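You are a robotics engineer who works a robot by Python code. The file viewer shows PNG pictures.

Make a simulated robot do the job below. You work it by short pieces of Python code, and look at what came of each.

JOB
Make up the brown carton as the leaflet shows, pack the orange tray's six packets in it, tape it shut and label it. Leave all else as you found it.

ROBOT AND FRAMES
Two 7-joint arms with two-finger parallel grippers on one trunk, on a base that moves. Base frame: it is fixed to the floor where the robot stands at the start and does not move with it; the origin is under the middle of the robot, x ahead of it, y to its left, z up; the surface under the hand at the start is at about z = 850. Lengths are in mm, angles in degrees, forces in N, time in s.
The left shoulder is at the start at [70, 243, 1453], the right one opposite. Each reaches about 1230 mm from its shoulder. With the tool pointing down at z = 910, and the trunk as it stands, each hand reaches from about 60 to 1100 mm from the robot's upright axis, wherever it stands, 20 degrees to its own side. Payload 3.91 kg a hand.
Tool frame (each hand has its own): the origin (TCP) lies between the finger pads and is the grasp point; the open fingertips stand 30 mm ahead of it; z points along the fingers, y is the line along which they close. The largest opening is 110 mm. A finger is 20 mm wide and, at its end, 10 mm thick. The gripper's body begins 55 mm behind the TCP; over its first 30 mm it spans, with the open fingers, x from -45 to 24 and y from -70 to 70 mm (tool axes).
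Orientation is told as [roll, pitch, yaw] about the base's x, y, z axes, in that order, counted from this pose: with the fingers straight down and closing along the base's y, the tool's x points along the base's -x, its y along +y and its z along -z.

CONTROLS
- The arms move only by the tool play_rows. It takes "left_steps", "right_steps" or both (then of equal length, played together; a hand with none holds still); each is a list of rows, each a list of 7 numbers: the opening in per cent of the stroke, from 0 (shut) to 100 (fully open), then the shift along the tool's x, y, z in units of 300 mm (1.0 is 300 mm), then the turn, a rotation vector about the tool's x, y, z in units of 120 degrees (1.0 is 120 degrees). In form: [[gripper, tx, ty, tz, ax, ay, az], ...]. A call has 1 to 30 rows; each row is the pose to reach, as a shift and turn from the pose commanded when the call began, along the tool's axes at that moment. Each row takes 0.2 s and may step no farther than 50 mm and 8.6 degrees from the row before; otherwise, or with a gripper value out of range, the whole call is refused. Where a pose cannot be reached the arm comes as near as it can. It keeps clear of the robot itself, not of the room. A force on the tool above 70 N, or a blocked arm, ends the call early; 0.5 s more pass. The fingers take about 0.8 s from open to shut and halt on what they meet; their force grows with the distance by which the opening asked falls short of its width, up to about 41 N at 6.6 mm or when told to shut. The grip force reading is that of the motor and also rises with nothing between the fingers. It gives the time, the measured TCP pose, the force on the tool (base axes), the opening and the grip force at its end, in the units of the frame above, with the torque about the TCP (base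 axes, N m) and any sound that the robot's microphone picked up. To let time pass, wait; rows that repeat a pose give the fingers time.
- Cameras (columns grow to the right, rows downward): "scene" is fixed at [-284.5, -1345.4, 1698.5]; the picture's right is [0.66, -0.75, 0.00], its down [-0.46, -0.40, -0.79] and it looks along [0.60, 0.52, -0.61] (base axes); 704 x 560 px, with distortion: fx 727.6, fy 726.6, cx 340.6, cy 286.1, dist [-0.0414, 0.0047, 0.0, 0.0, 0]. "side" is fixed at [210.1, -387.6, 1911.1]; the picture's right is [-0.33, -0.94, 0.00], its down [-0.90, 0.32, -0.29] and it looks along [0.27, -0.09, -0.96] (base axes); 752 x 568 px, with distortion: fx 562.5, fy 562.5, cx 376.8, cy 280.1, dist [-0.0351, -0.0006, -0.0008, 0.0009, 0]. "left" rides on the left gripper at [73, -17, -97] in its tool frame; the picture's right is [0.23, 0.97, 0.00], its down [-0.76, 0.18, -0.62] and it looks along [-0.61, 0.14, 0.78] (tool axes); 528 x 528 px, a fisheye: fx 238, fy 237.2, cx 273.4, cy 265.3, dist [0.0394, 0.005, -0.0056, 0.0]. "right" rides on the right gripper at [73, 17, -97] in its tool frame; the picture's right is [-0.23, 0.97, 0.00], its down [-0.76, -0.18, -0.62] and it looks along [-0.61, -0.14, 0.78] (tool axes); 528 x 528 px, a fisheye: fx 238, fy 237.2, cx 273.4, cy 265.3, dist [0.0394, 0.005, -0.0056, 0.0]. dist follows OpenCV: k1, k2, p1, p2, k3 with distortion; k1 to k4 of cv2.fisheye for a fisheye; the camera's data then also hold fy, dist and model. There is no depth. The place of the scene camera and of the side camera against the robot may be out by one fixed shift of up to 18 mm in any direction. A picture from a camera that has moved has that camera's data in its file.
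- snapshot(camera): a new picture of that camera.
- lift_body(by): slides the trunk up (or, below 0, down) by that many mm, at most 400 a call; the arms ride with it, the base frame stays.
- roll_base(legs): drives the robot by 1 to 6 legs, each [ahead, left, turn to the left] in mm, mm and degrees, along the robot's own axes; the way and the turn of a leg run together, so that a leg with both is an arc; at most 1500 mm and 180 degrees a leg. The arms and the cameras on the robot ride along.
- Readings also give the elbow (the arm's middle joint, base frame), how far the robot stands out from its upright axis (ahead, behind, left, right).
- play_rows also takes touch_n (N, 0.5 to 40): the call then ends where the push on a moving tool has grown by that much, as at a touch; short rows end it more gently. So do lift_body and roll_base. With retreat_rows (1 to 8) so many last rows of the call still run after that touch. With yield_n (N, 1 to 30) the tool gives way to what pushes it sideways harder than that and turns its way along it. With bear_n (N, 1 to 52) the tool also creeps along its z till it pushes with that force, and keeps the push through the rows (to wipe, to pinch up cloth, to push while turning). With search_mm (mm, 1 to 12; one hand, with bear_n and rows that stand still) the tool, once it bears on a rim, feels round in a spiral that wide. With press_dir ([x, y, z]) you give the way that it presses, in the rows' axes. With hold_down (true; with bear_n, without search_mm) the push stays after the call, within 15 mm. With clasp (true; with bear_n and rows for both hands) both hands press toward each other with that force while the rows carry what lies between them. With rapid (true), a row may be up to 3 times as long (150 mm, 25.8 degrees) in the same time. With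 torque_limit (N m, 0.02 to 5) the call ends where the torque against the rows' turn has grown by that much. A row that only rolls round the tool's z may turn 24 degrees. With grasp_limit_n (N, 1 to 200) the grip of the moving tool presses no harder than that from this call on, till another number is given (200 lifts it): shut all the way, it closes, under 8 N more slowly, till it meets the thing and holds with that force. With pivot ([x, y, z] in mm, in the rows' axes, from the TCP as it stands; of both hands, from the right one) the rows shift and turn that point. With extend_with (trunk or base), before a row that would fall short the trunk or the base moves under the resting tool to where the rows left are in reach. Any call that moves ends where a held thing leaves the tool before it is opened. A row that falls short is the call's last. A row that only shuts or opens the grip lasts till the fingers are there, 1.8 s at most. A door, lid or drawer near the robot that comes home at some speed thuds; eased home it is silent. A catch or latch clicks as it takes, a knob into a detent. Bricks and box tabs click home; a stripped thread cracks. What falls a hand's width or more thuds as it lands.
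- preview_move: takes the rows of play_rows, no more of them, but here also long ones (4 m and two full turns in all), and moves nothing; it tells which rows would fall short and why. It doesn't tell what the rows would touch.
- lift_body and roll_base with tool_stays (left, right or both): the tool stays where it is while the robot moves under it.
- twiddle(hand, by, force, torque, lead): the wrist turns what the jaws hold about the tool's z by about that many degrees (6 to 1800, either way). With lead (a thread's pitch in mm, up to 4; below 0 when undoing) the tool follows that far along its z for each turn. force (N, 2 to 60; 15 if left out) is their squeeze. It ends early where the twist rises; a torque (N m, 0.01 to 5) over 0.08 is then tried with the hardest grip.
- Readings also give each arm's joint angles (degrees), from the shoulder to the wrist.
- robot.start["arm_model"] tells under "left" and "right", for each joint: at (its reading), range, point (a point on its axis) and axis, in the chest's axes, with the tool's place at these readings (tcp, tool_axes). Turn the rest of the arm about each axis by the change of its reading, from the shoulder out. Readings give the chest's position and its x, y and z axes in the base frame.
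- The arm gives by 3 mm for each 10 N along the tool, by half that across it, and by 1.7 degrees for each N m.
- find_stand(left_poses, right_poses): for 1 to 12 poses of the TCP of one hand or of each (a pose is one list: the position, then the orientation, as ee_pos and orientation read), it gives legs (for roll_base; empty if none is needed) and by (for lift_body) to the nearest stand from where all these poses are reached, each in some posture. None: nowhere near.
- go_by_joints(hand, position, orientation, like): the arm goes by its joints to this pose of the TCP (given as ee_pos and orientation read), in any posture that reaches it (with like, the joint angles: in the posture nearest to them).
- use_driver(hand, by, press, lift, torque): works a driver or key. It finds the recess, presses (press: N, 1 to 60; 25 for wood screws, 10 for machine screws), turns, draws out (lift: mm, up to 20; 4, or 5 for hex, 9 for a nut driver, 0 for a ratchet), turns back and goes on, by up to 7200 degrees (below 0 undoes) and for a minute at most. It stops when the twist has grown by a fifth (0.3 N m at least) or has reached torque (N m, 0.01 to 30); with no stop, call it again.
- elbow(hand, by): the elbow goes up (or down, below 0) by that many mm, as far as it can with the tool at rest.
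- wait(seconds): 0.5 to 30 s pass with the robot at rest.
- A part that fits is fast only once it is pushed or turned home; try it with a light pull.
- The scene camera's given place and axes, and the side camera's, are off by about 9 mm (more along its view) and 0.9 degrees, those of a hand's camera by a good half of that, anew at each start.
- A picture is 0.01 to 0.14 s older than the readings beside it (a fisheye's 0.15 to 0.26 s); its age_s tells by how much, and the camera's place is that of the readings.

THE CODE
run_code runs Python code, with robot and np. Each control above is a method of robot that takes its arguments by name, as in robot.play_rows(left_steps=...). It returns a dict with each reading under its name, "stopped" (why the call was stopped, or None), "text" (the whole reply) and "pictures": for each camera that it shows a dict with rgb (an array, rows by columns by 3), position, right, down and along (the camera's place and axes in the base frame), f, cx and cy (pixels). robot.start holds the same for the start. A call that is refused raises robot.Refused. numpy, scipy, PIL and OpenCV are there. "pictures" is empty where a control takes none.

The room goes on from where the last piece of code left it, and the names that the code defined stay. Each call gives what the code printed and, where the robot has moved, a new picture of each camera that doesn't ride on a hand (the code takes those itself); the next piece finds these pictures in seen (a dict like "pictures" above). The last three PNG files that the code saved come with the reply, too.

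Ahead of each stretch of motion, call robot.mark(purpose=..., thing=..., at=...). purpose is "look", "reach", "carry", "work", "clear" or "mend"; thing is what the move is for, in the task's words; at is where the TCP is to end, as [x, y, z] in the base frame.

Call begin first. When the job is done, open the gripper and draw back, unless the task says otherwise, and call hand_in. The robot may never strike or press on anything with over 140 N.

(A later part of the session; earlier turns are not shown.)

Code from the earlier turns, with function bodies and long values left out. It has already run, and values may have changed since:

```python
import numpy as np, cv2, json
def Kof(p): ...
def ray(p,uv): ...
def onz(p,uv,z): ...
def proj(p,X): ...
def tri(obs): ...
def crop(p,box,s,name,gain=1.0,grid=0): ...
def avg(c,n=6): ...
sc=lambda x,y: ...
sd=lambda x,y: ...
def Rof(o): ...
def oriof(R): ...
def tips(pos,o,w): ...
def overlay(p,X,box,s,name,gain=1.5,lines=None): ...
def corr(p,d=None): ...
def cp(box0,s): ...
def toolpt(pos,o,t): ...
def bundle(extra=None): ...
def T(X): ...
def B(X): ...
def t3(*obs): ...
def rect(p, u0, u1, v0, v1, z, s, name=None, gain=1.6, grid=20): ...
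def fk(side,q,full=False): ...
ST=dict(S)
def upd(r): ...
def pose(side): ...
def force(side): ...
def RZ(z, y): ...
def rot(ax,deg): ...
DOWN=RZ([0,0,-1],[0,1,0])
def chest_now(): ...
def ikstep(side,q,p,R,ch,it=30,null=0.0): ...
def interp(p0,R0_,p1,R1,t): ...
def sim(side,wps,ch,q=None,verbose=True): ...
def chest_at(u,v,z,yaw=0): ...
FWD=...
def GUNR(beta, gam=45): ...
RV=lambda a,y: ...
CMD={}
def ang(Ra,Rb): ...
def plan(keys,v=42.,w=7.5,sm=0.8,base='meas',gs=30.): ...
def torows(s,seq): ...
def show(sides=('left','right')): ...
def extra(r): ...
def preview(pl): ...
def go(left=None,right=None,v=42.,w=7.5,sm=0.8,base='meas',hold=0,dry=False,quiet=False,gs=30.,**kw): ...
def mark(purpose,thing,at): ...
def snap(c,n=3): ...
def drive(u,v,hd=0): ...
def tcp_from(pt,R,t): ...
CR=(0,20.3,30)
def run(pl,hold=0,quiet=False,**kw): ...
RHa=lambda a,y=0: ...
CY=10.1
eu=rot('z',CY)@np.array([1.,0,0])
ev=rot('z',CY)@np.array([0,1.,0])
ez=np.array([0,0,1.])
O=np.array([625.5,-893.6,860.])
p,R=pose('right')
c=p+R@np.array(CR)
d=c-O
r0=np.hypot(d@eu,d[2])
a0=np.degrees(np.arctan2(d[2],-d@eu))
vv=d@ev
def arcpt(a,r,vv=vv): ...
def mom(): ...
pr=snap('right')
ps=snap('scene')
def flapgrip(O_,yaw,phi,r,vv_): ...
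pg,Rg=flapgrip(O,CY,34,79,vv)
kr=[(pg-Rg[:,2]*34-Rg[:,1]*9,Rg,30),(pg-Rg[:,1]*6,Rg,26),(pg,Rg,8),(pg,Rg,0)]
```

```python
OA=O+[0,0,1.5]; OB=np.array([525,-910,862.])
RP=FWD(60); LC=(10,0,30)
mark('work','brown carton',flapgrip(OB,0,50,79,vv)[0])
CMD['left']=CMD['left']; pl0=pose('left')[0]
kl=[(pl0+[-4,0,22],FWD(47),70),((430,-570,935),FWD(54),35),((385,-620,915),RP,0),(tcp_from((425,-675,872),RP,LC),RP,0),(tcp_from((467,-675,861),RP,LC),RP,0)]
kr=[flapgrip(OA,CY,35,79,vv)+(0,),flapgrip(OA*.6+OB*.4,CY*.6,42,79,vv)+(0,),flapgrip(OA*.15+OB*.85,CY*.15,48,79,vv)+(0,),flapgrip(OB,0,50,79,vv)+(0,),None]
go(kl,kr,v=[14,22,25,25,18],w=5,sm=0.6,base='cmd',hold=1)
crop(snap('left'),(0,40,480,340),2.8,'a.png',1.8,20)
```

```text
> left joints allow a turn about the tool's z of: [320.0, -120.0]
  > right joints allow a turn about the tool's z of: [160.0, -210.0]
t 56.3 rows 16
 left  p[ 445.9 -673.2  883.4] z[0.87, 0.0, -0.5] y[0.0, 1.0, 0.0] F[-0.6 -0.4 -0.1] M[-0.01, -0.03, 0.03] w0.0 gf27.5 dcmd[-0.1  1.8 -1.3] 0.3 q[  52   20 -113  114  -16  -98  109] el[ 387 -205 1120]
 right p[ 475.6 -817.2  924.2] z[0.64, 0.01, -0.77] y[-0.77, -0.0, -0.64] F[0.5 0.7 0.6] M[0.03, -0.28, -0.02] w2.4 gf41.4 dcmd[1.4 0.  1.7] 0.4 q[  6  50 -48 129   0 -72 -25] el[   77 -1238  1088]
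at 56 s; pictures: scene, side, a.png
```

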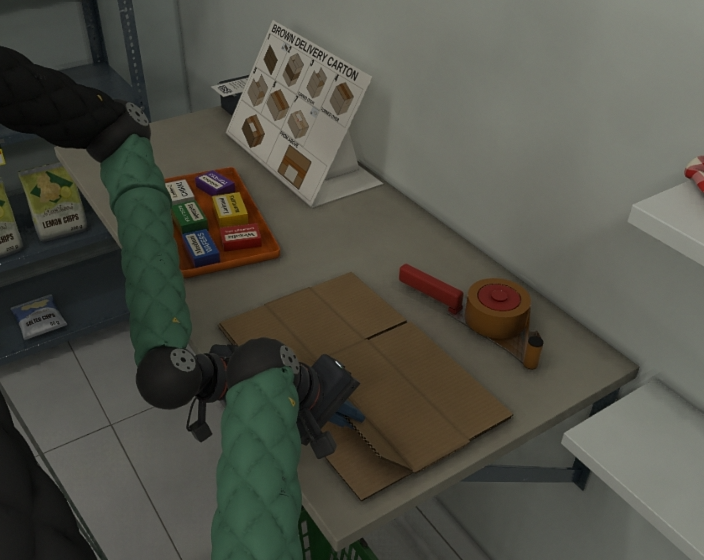

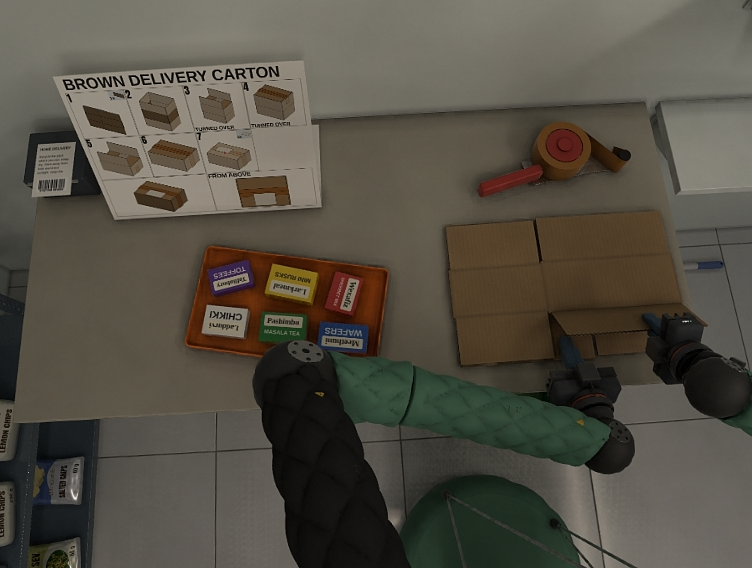

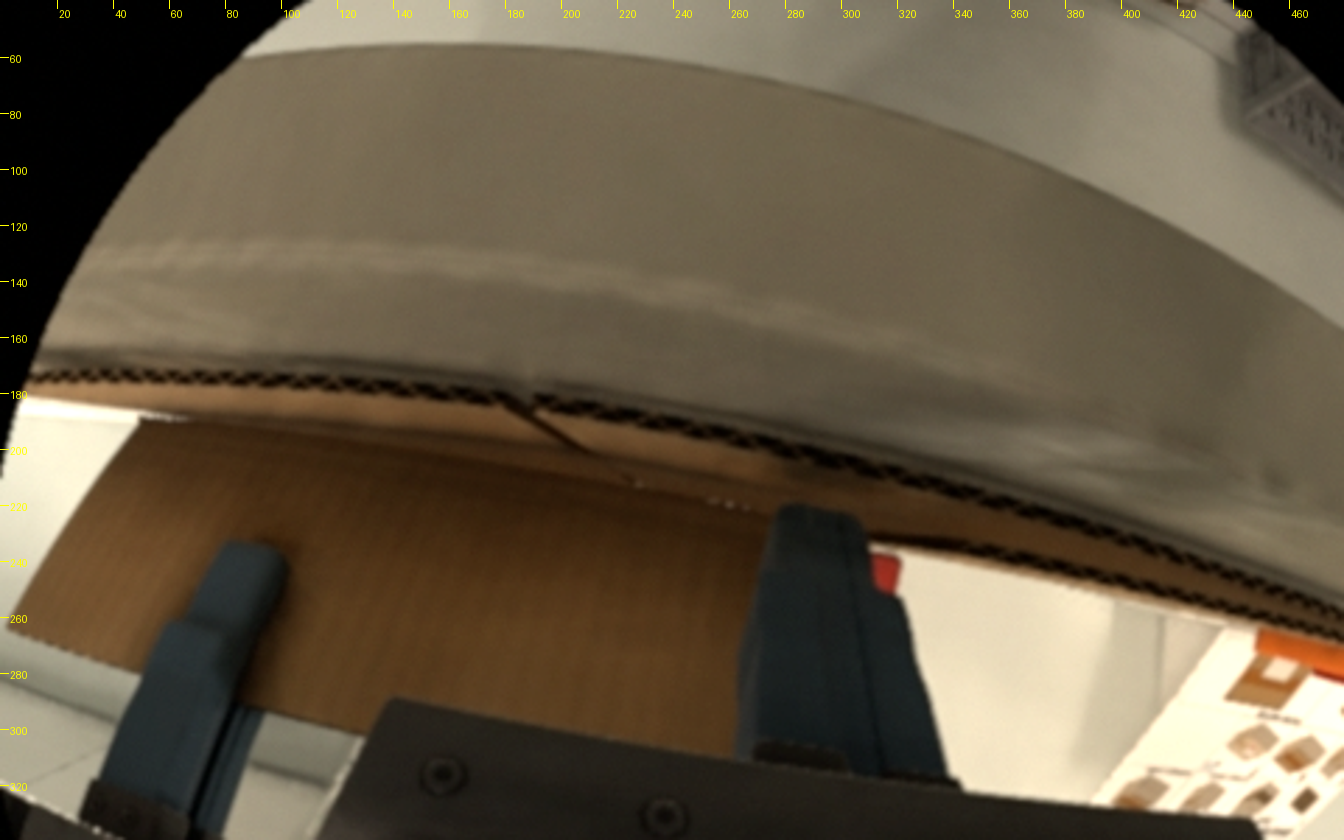

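```python
Wd=179.; th0=2.2
pR0,RR0=CMD['right']; pR0=pR0.copy()
def opn(th): return (pR0+[0,Wd*(np.cos(np.radians(th0))-np.cos(np.radians(th))),Wd*(np.sin(np.radians(th))-np.sin(np.radians(th0)))],RR0,0)
pin=CMD['left'][0]+[0,0,-14]
mark('work','brown carton',opn(50)[0])
ths=[th0,8,16,24,32,41,50]
go(left=[(pin,None,0)]*len(ths),right=[opn(t) for t in ths],v=[6,8,12,16,18,18,18],sm=0.6,base='cmd',hold=2)
crop(snap('left'),(0,40,528,400),2.5,'a.png',1.8,20)
```

```text
> left_mean force: [-0.18, 0.42, 22.1]
  > right_mean force: [-0.2, -2.64, 0.67]
  > left joints allow a turn about the tool's z of: [320.0, -120.0]
  > right joints allow a turn about the tool's z of: [140.0, -210.0]
t 59.7 rows 17
 left  p[ 444.6 -674.6  875.7] z[0.88, -0.0, -0.48] y[0.0, 1.0, -0.0] F[-0.8  0.2 23. ] M[-0.02, -0.5, 0.01] w0.0 gf27.8 dcmd[-1.5  0.4  5. ] 1.1 q[  52   19 -114  112  -17  -98  110] el[ 388 -206 1116]
 right p[ 474.9 -752.6 1054. ] z[0.64, -0.0, -0.77] y[-0.77, 0.0, -0.64] F[-0.6 -2.3  1. ] M[-0.17, -0.2, -0.15] w2.4 gf40.9 dcmd[0.7 0.9 1.2] 0.1 q[ 16  43 -48 139   6 -92 -29] el[  150 -1188  1058]
at 60 s; pictures: scene, side, a.png
```

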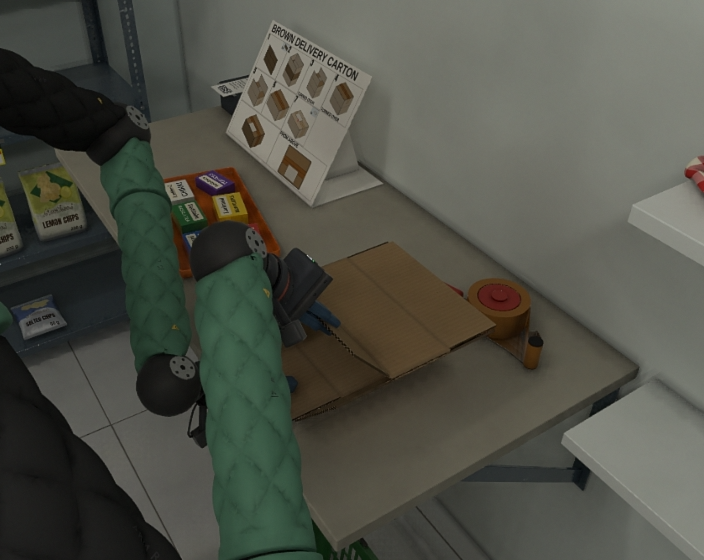

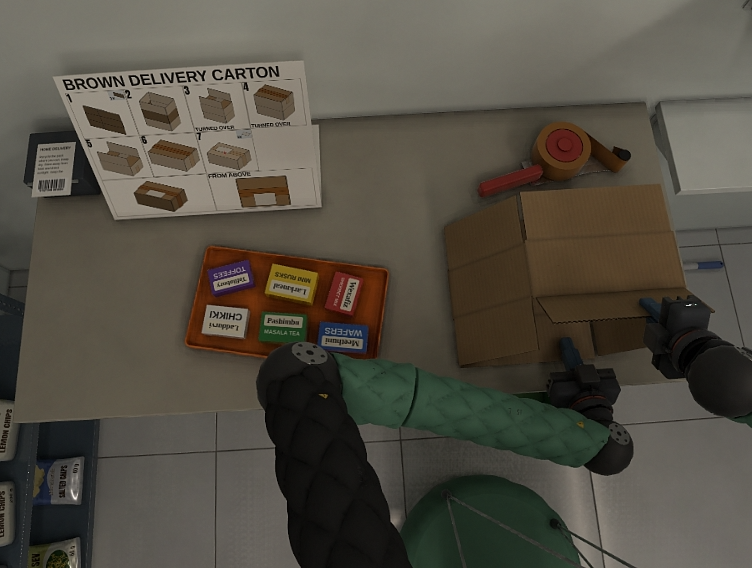

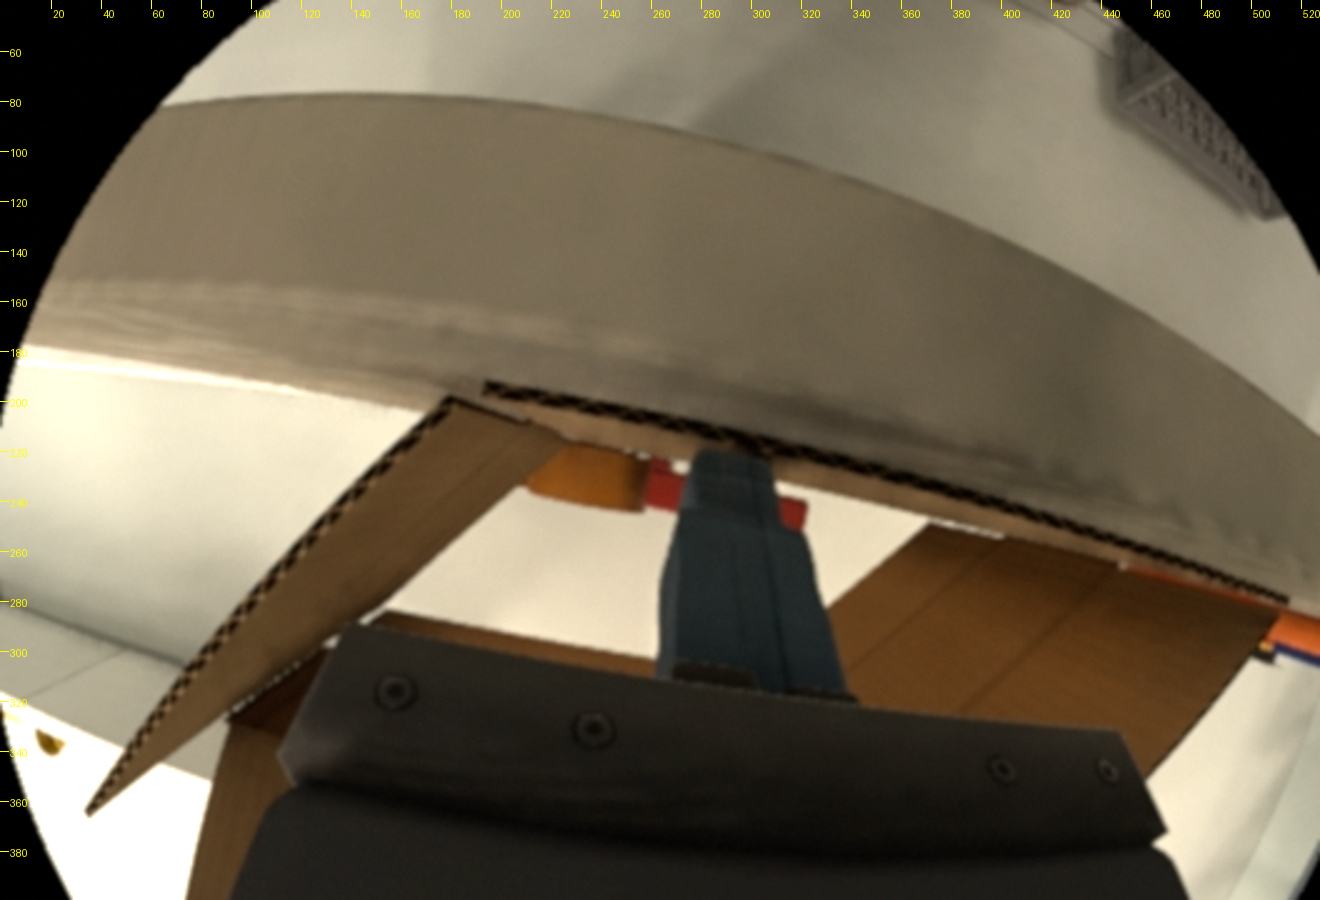

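```python
ths=list(range(58,123,8))
kr=[opn(t) for t in ths]
r=go(right=kr,v=20,sm=0.6,base='cmd',dry=True)
if 'every row' in r['text']:
    mark('work','brown carton',opn(122)[0])
    go(right=kr,v=22,sm=0.6,base='cmd',hold=2); print(T(ST['right_mean force']),T(ST['left_mean force']))
    crop(snap('left'),(0,40,528,400),2.5,'a.png',1.8,20)
```

```text
preview 14 rows: every row is in reach
  > left_mean force: [-0.58, 0.03, 22.39]
  > right_mean force: [-5.04, 2.4, 3.17]
  > right joints allow a turn about the tool's z of: [100.0, -240.0]
t 62.8 rows 15
 right p[ 475.  -544.3 1070.8] z[0.64, -0.0, -0.77] y[-0.77, -0.0, -0.64] F[-5.5  1.4  2.8] M[-0.3, -0.01, -0.32] w2.4 gf40.9 dcmd[ 0.8 -0.7  3.4] 0.5 q[  26   18  -61  129   -5 -108  -28] el[ 247 -977  990]
[-5.5  1.   3.2] [-0.6 -0.1 22.4]
at 63 s; pictures: scene, side, a.png
```

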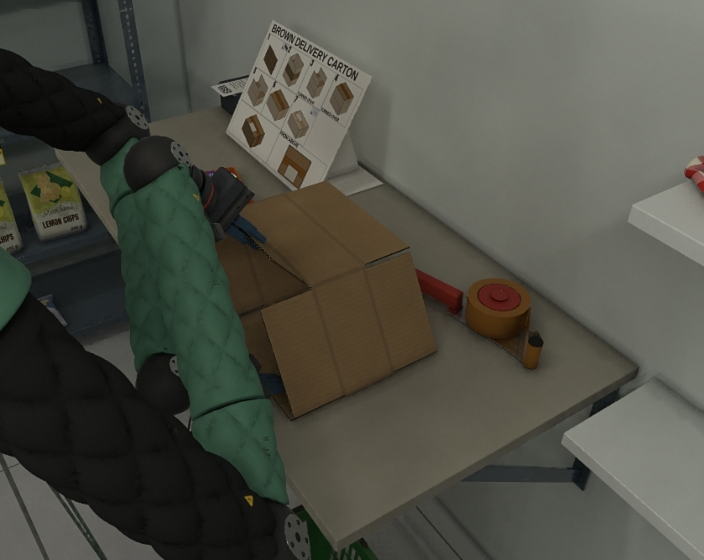

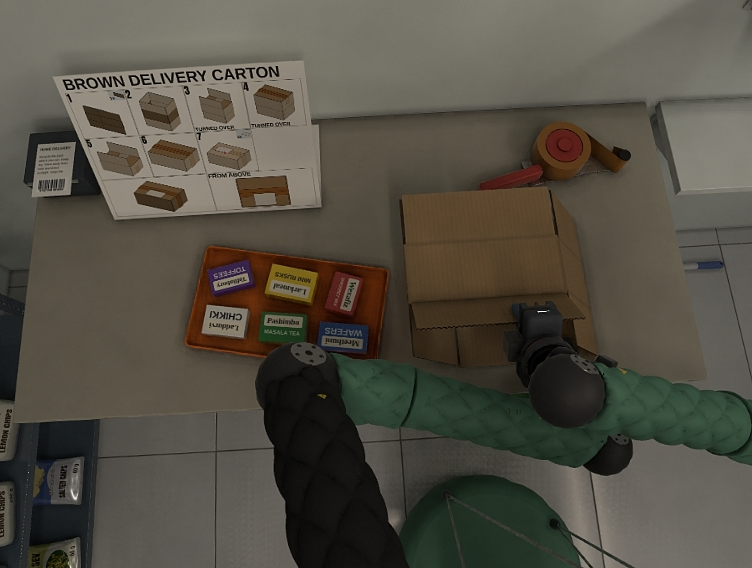

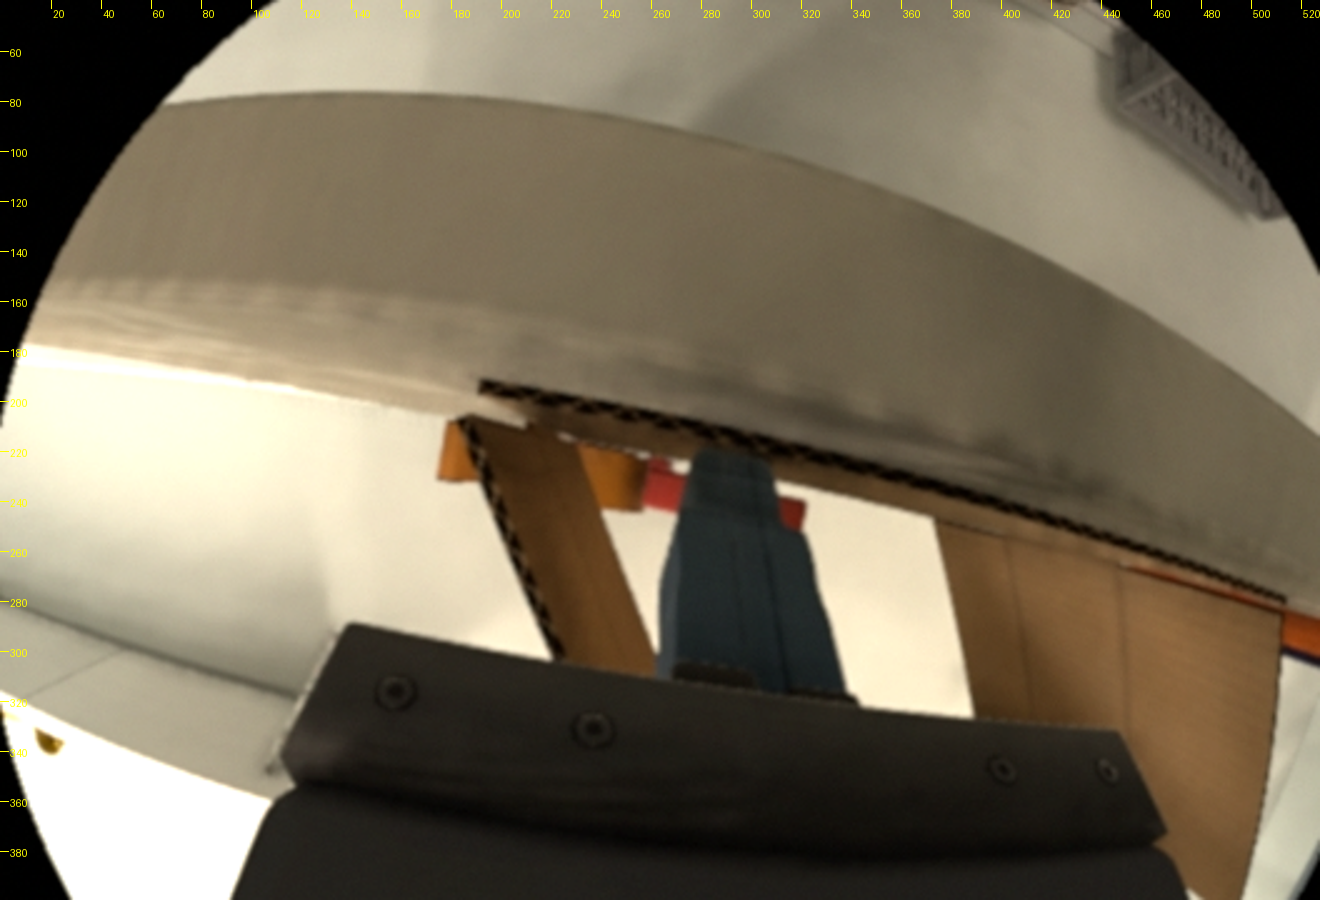

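```python
def opn2(th,phi):
    Oc=OB+[0,Wd*(np.cos(np.radians(th0))-np.cos(np.radians(th))),Wd*(np.sin(np.radians(th))-np.sin(np.radians(th0)))]
    return flapgrip(Oc,0,phi,79,vv)+(0,)
mark('work','brown carton',opn2(90,35)[0])
go(right=[opn2(114,47),opn2(106,43),opn2(98,39),opn2(90,35)],v=22,sm=0.6,base='cmd',hold=3); print(T(ST['right_mean force']))
mark('clear','brown carton',(345,-600,935))
p=pose('left')[0]
go(left=[(p+[-3,0,14],None,0),((375,-660,905),None,0),((345,-590,940),FWD(50),0)],v=[12,35,35],base='cmd',hold=2); print(T(ST['right_mean force'])); show(('right',))
crop(snap('left'),(0,40,528,400),2.5,'a.png',1.8,20)
```

```text
> left_mean force: [0.03, -0.12, 22.08]
  > right_mean force: [0.35, -0.32, -1.04]
  > right joints allow a turn about the tool's z of: [140.0, -230.0]
t 64.9 rows 10
 right p[ 460.4 -638.8 1082.8] z[0.81, 0.0, -0.58] y[-0.58, 0.0, -0.81] F[ 0.7 -0.4 -0.5] M[-0.16, 0.01, -0.07] w2.4 gf40.9 dcmd[ 0.1 -0.4  3.4] 0.8 q[ 22  32 -63 138 -17 -97 -25] el[  203 -1097  1017]
[ 0.4 -0.2 -1. ]
  > left_mean force: [-0.28, 0.12, -0.04]
  > right_mean force: [-0.84, -0.04, -0.28]
  > left joints allow a turn about the tool's z of: [320.0, -140.0]
t 67.2 rows 11
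 left  p[ 344.4 -587.7  939. ] z[0.77, 0.0, -0.64] y[-0.0, 1.0, 0.0] F[-0.5  0.3  0.2] M[-0.01, -0.01, -0.01] w0.0 gf27.7 dcmd[-0.6  2.3 -1. ] 0.3 q[  51   29 -115  132  -12 -104  108] el[ 359 -120 1135]
[-0.8 -0.3 -0.3]
 right p[ 460.2 -638.5 1082.4] z[0.82, 0.0, -0.58] y[-0.58, 0.0, -0.82] F[-0.5 -0.1 -0.4] M[-0.22, -0.05, -0.07] w2.4 gf41.0 dcmd[-0.1 -0.2  3. ] 0.2 q[ 22  32 -63 138 -18 -96 -25] el[  205 -1097  1016]
at 67 s; pictures: scene, side, a.png
```

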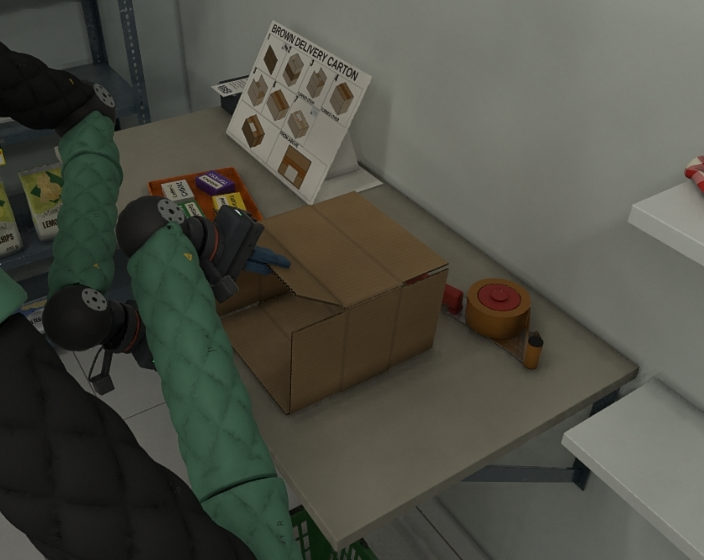

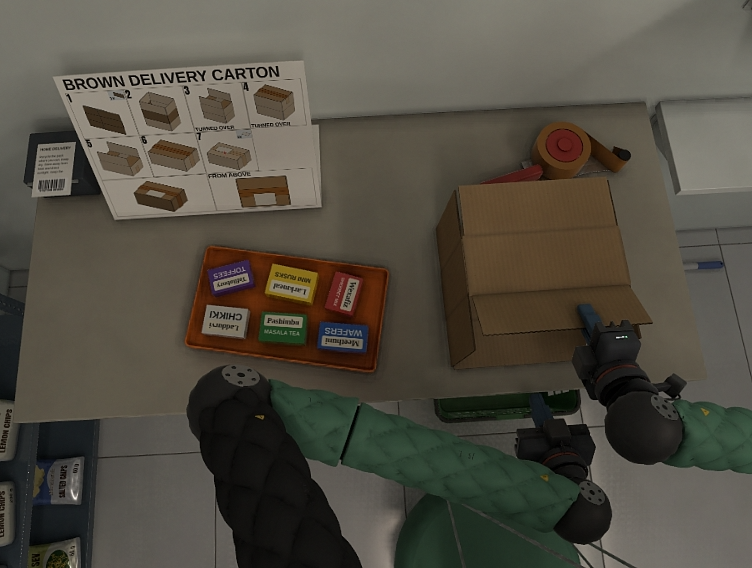

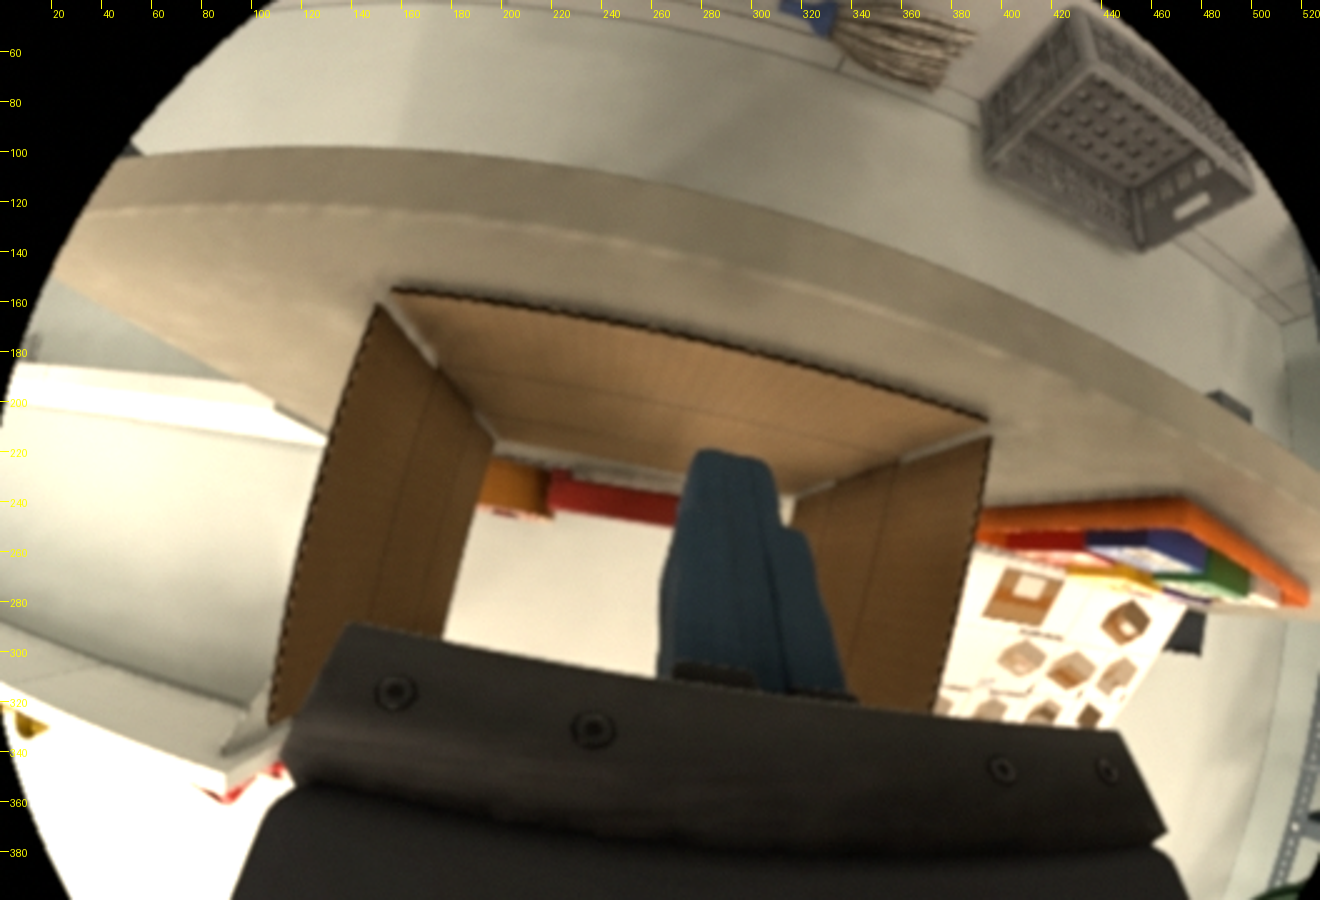

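```python
P5={c:snap(c,5) for c in ('scene','side','left')}
def boxlines(C,R,L=260,W=180,H=100,F=89):
    # box frame: x along L, y along W, z tube axis
    X=[];E=[]
    for z in(-H/2-F,-H/2,H/2,H/2+F):
        n=len(X); X+=[(sx*L/2,sy*W/2,z) for sx,sy in((1,1),(1,-1),(-1,-1),(-1,1))]; E+=[(n+i,n+(i+1)%4) for i in range(4)]
    E+=[(i,i+12) for i in range(4)]
    return B(np.array(C)+np.array(X)@R.T),E
Rb0=np.stack([[0,1,0],[0,0,-1],[-1,0,0]],1).astype(float)
Cb0=np.array([576,-601,942.])
X,E=boxlines(Cb0,Rb0,263,184,102,89.5)
overlay(P5['scene'],X,(210,180,470,430),4,'a.png',1.5,E);overlay(P5['side'],X,(420,160,670,390),4,'b.png',1.5,E)
```

```text
at 67 s; pictures: a.png, b.png
```

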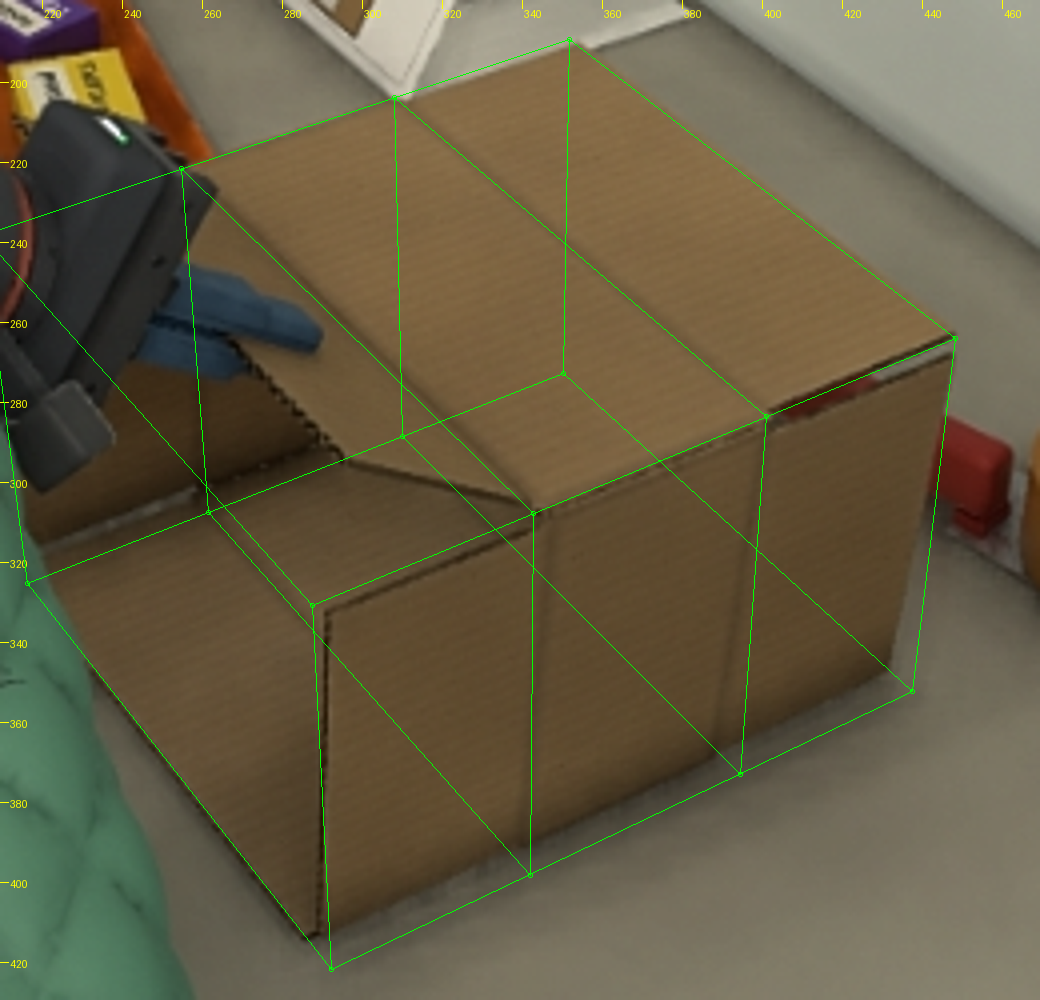

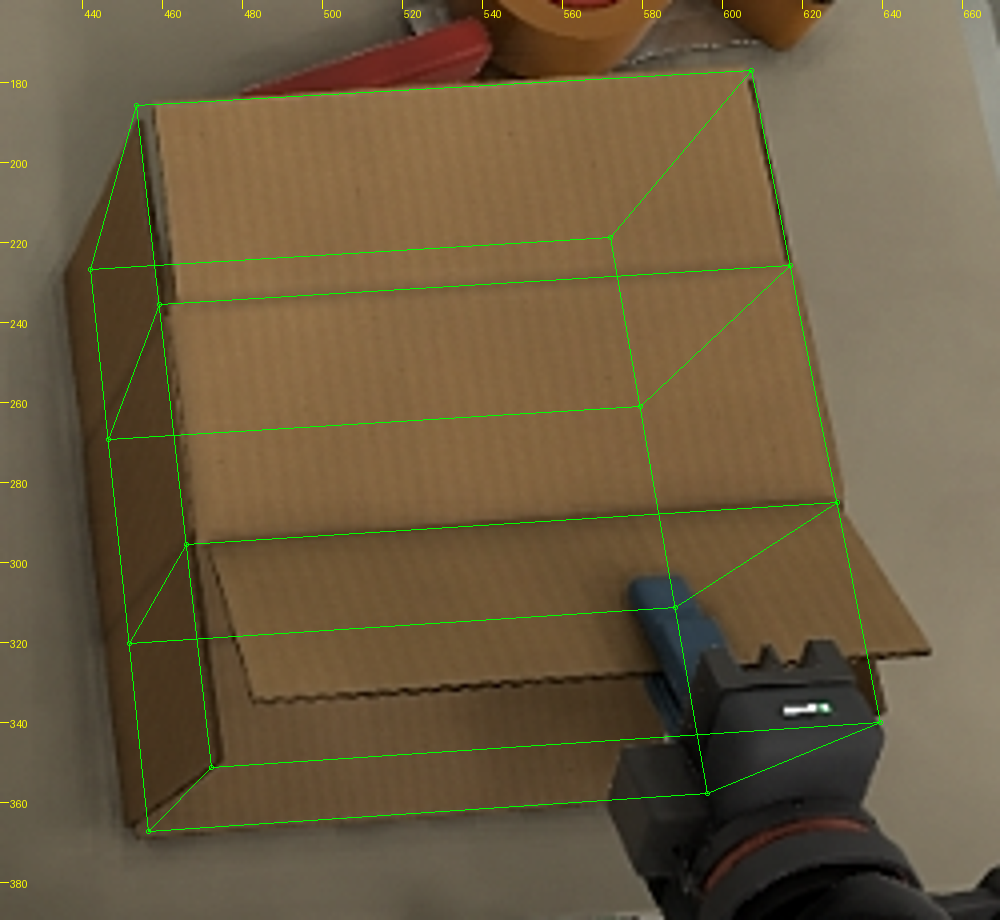

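```python
Cb0=np.array([576,-603,942.]); Cb1=np.array([570,-700,991.]); 
pc,Rc=CMD['right']; prel=Rb0.T@(pc-Cb0); Rrel=Rb0.T@Rc
crease_rel=Rb0.T@(OB+[0,Wd*np.cos(np.radians(th0)),Wd*(1-np.sin(np.radians(th0)))]-Cb0); print(prel,crease_rel)
def handon(C,Rb,dphi):
    Rx=rot([1,0,0],-dphi); pr_=crease_rel+Rx@(prel-crease_rel)
    return C+Rb@pr_, Rb@Rx@Rrel, 0
cor=np.array([(a*131,b*92,c*141) for a in(-1,1) for b in(-1,1) for c in(-1,1)])
kr=[]
for t,clr in [(0,30),(.12,50),(.3,55),(.5,55),(.7,55),(.88,50),(1,35),(1,16)]:
    C,Rb=interp(Cb0,Rb0,Cb1,np.eye(3),t); X=cor@Rb.T; C[2]=850+clr-X[:,2].min()
    k=handon(C,Rb,5+4*t); kr.append(k); print(t,C,k[0],np.round(k[1][:,2],2).tolist(),(C+X)[:,0].min().round(),(C+X)[:,0].max().round())
r=go(right=kr,v=[20,30,35,35,35,35,30,15],w=6.5,base='cmd',dry=True)
```

```text
[ -35.4 -137.4  115.7] [-128.1  -92.1   51. ]
0 [ 576. -603.  972.] [ 456.6 -638.4 1103.6] [0.87, 0.0, -0.5] 435.0 717.0
0.12 [ 575.3 -614.6 1029.2] [ 470.  -653.5 1171.3] [0.79, -0.04, -0.62] 405.0 746.0
0.3 [ 574.2 -632.1 1078.2] [ 490.9 -682.3 1230.5] [0.63, -0.05, -0.77] 373.0 775.0
0.5 [ 573.  -651.5 1104. ] [ 512.  -721.  1258.8] [0.43, 0.02, -0.9] 361.0 785.0
0.7 [ 571.8 -670.9 1101.2] [ 527.4 -763.6 1249. ] [0.23, 0.15, -0.96] 375.0 768.0
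0.88 [ 570.7 -688.4 1069.7] [ 534.3 -802.3 1203.7] [0.08, 0.32, -0.95] 408.0 733.0
1 [ 570. -700. 1026.] [ 534.6 -826.8 1148. ] [0.0, 0.44, -0.9] 439.0 701.0
1 [ 570. -700. 1007.] [ 534.6 -826.8 1129. ] [0.0, 0.44, -0.9] 439.0 701.0
preview 24 rows: every row is in reach
at 67 s; pictures: scene, side
```

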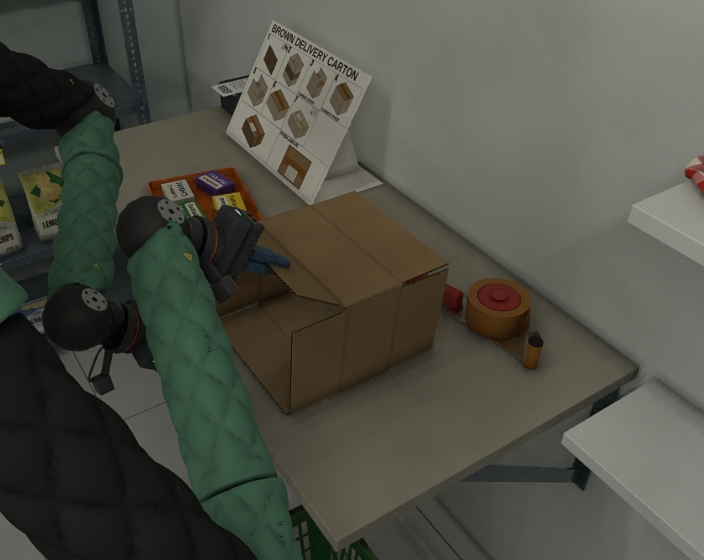

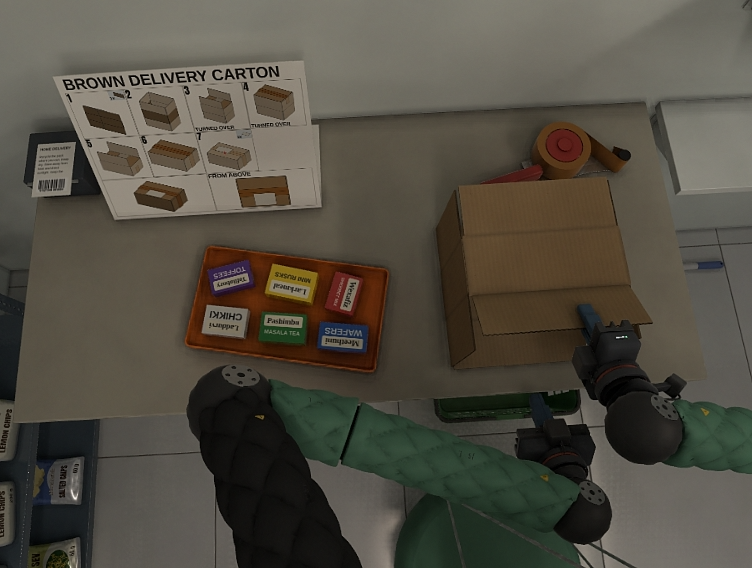

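```python
mark('carry','brown carton',kr[-1][0]-[0,0,15])
go(right=kr,v=[20,30,35,35,35,35,30,15],w=6.5,base='cmd',hold=1)
P5={c:snap(c,3) for c in ('scene','side')}
X,E=boxlines(Cb1+[0,0,16],np.eye(3),263,184,102,89.5)
overlay(P5['scene'],X,(240,130,540,450),3.2,'a.png',1.5,E);overlay(P5['side'],X,(480,120,752,400),3.5,'b.png',1.5,E)
```

```text
> right joints allow a turn about the tool's z of: [110.0, -220.0]
t 75.1 rows 25
 right p[ 538.  -827.5 1129.2] z[-0.0, 0.44, -0.9] y[0.0, 0.9, 0.44] F[-0.2  0.4 -0.5] M[-0.04, 0.14, 0.02] w2.4 gf40.8 dcmd[ 3.4 -0.8  0.2] 0.2 q[ 54  65 -67 125  87 -68  56] el[  236 -1313  1314]
at 75 s; pictures: scene, side, a.png, b.png
```

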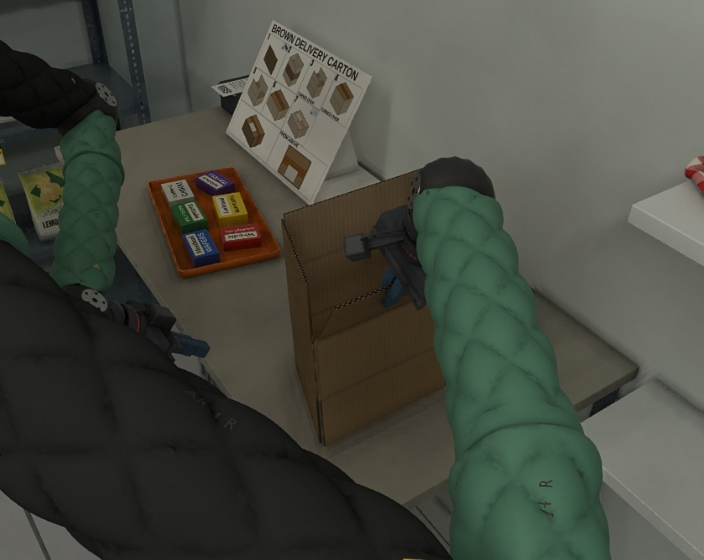

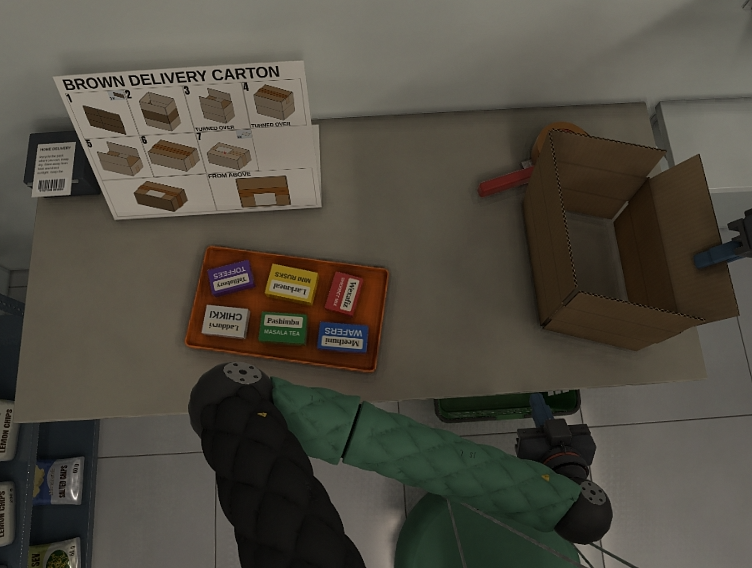

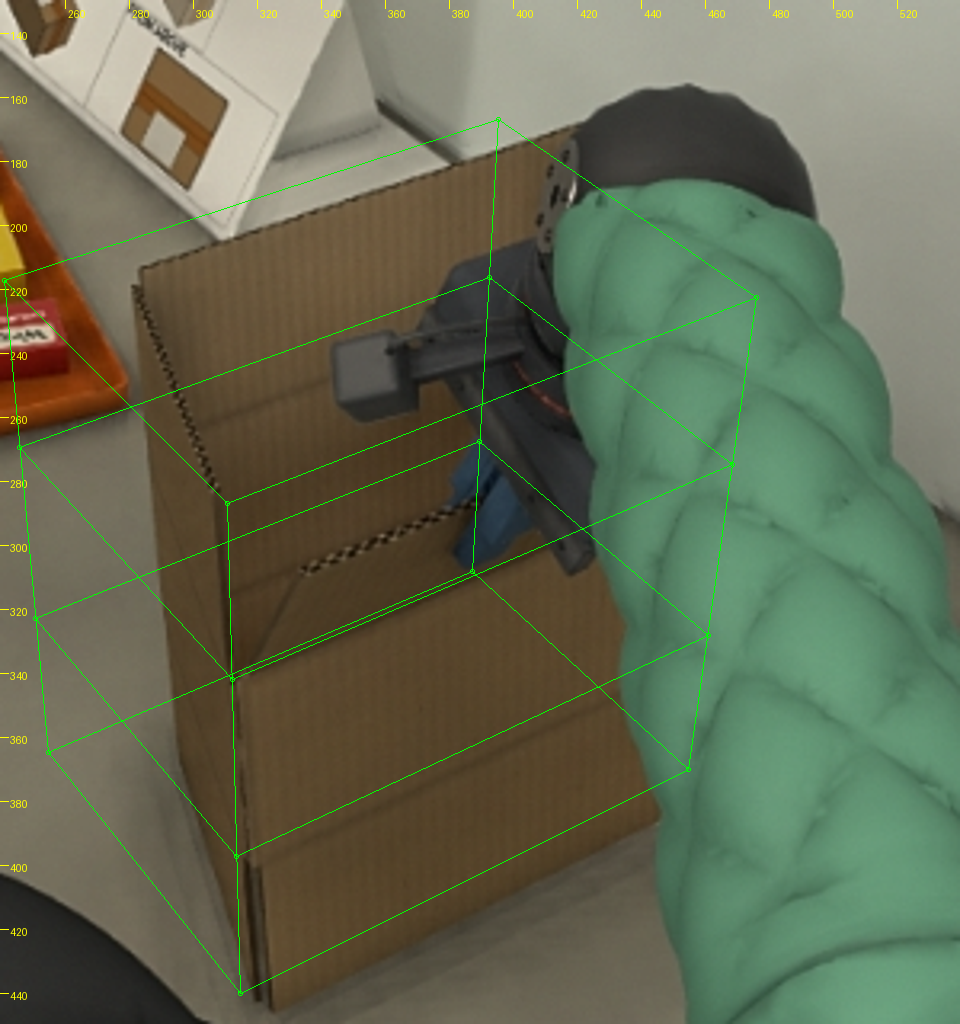

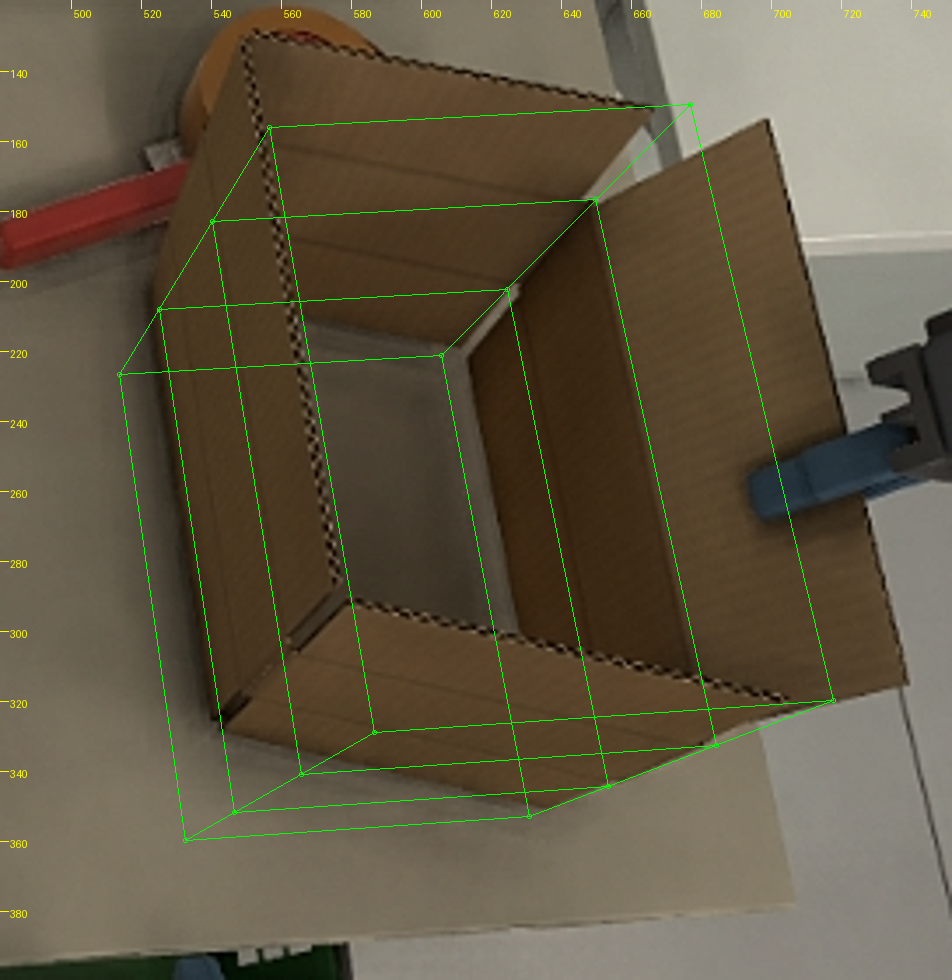

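```python
a=cp((240,130),3.2); b=cp((480,120),3.5)
def t2(p,q,Ps=None):
    Ps=Ps or P5; X,e=tri([(Ps['scene'],p),(Ps['side'],q)]); return T(X).round(1),e
nl,_=t2(a(140,268),b(340,580)); print('left flap near top',nl,_)
print('left flap far top',T(onz(P5['side'],b(243,40),nl[2])))
print('near short left top',t2(a(134,285),b(349,598)),'right top',t2(a(222,497),b(795,700)))
print('near short bottom left',t2(a(181,762),b(222,728)),'bottom right',t2(a(258,1002),b(548,810)))
print('right flap near top',t2(a(302,573),b(908,685)))
print('right bottom near',T(onz(P5['scene'],a(274,1012),860)))
```

```text
left flap near top [ 503.9 -610.1 1132.8] [0.6, 0.6]
left flap far top [[ 753.  -608.9 1132.8]]
near short left top (array([ 497.7, -614.5, 1128.1]), [0.1, 0.1]) right top (array([ 441.8, -780.6, 1141.5]), [0.8, 0.8])
near short bottom left (array([ 498.1, -639.1,  854.5]), [1.0, 1.0]) bottom right (array([ 441.4, -801.8,  868.1]), [0.5, 0.5])
right flap near top (array([ 445.6, -830.8, 1137.2]), [0.9, 0.9])
right bottom near [[ 448.3 -804.8  860. ]]
at 75 s; pictures: none, as the robot has not moved
```

```python
mark('reach','carton flap',(620,-611,1123))
kl=[((385,-560,1120),FWD(25),30),((520,-595,1200),FWD(5),50),((620,-611,1190),DOWN,50),((620,-611,1123),DOWN,40)]
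r=go(kl,dry=True)
go(kl,v=[42,42,36,22])
crop(snap('left'),(60,40,480,340),3,'a.png',1.8,20)
```

```text
preview 15 rows: every row is in reach
  > left joints allow a turn about the tool's z of: [250.0, -100.0]
t 79.1 rows 17
 left  p[ 619.6 -612.  1124.2] z[-0.0, 0.0, -1.0] y[0.0, 1.0, 0.0] F[0.2 0.3 0.4] M[-0.02, -0.01, 0.03] w39.7 gf0.1 dcmd[-0.4 -1.   1.2] 0.2 q[ 68  27 -78 107  71 -97  76] el[ 452 -137 1271]
at 79 s; pictures: scene, side, a.png
```

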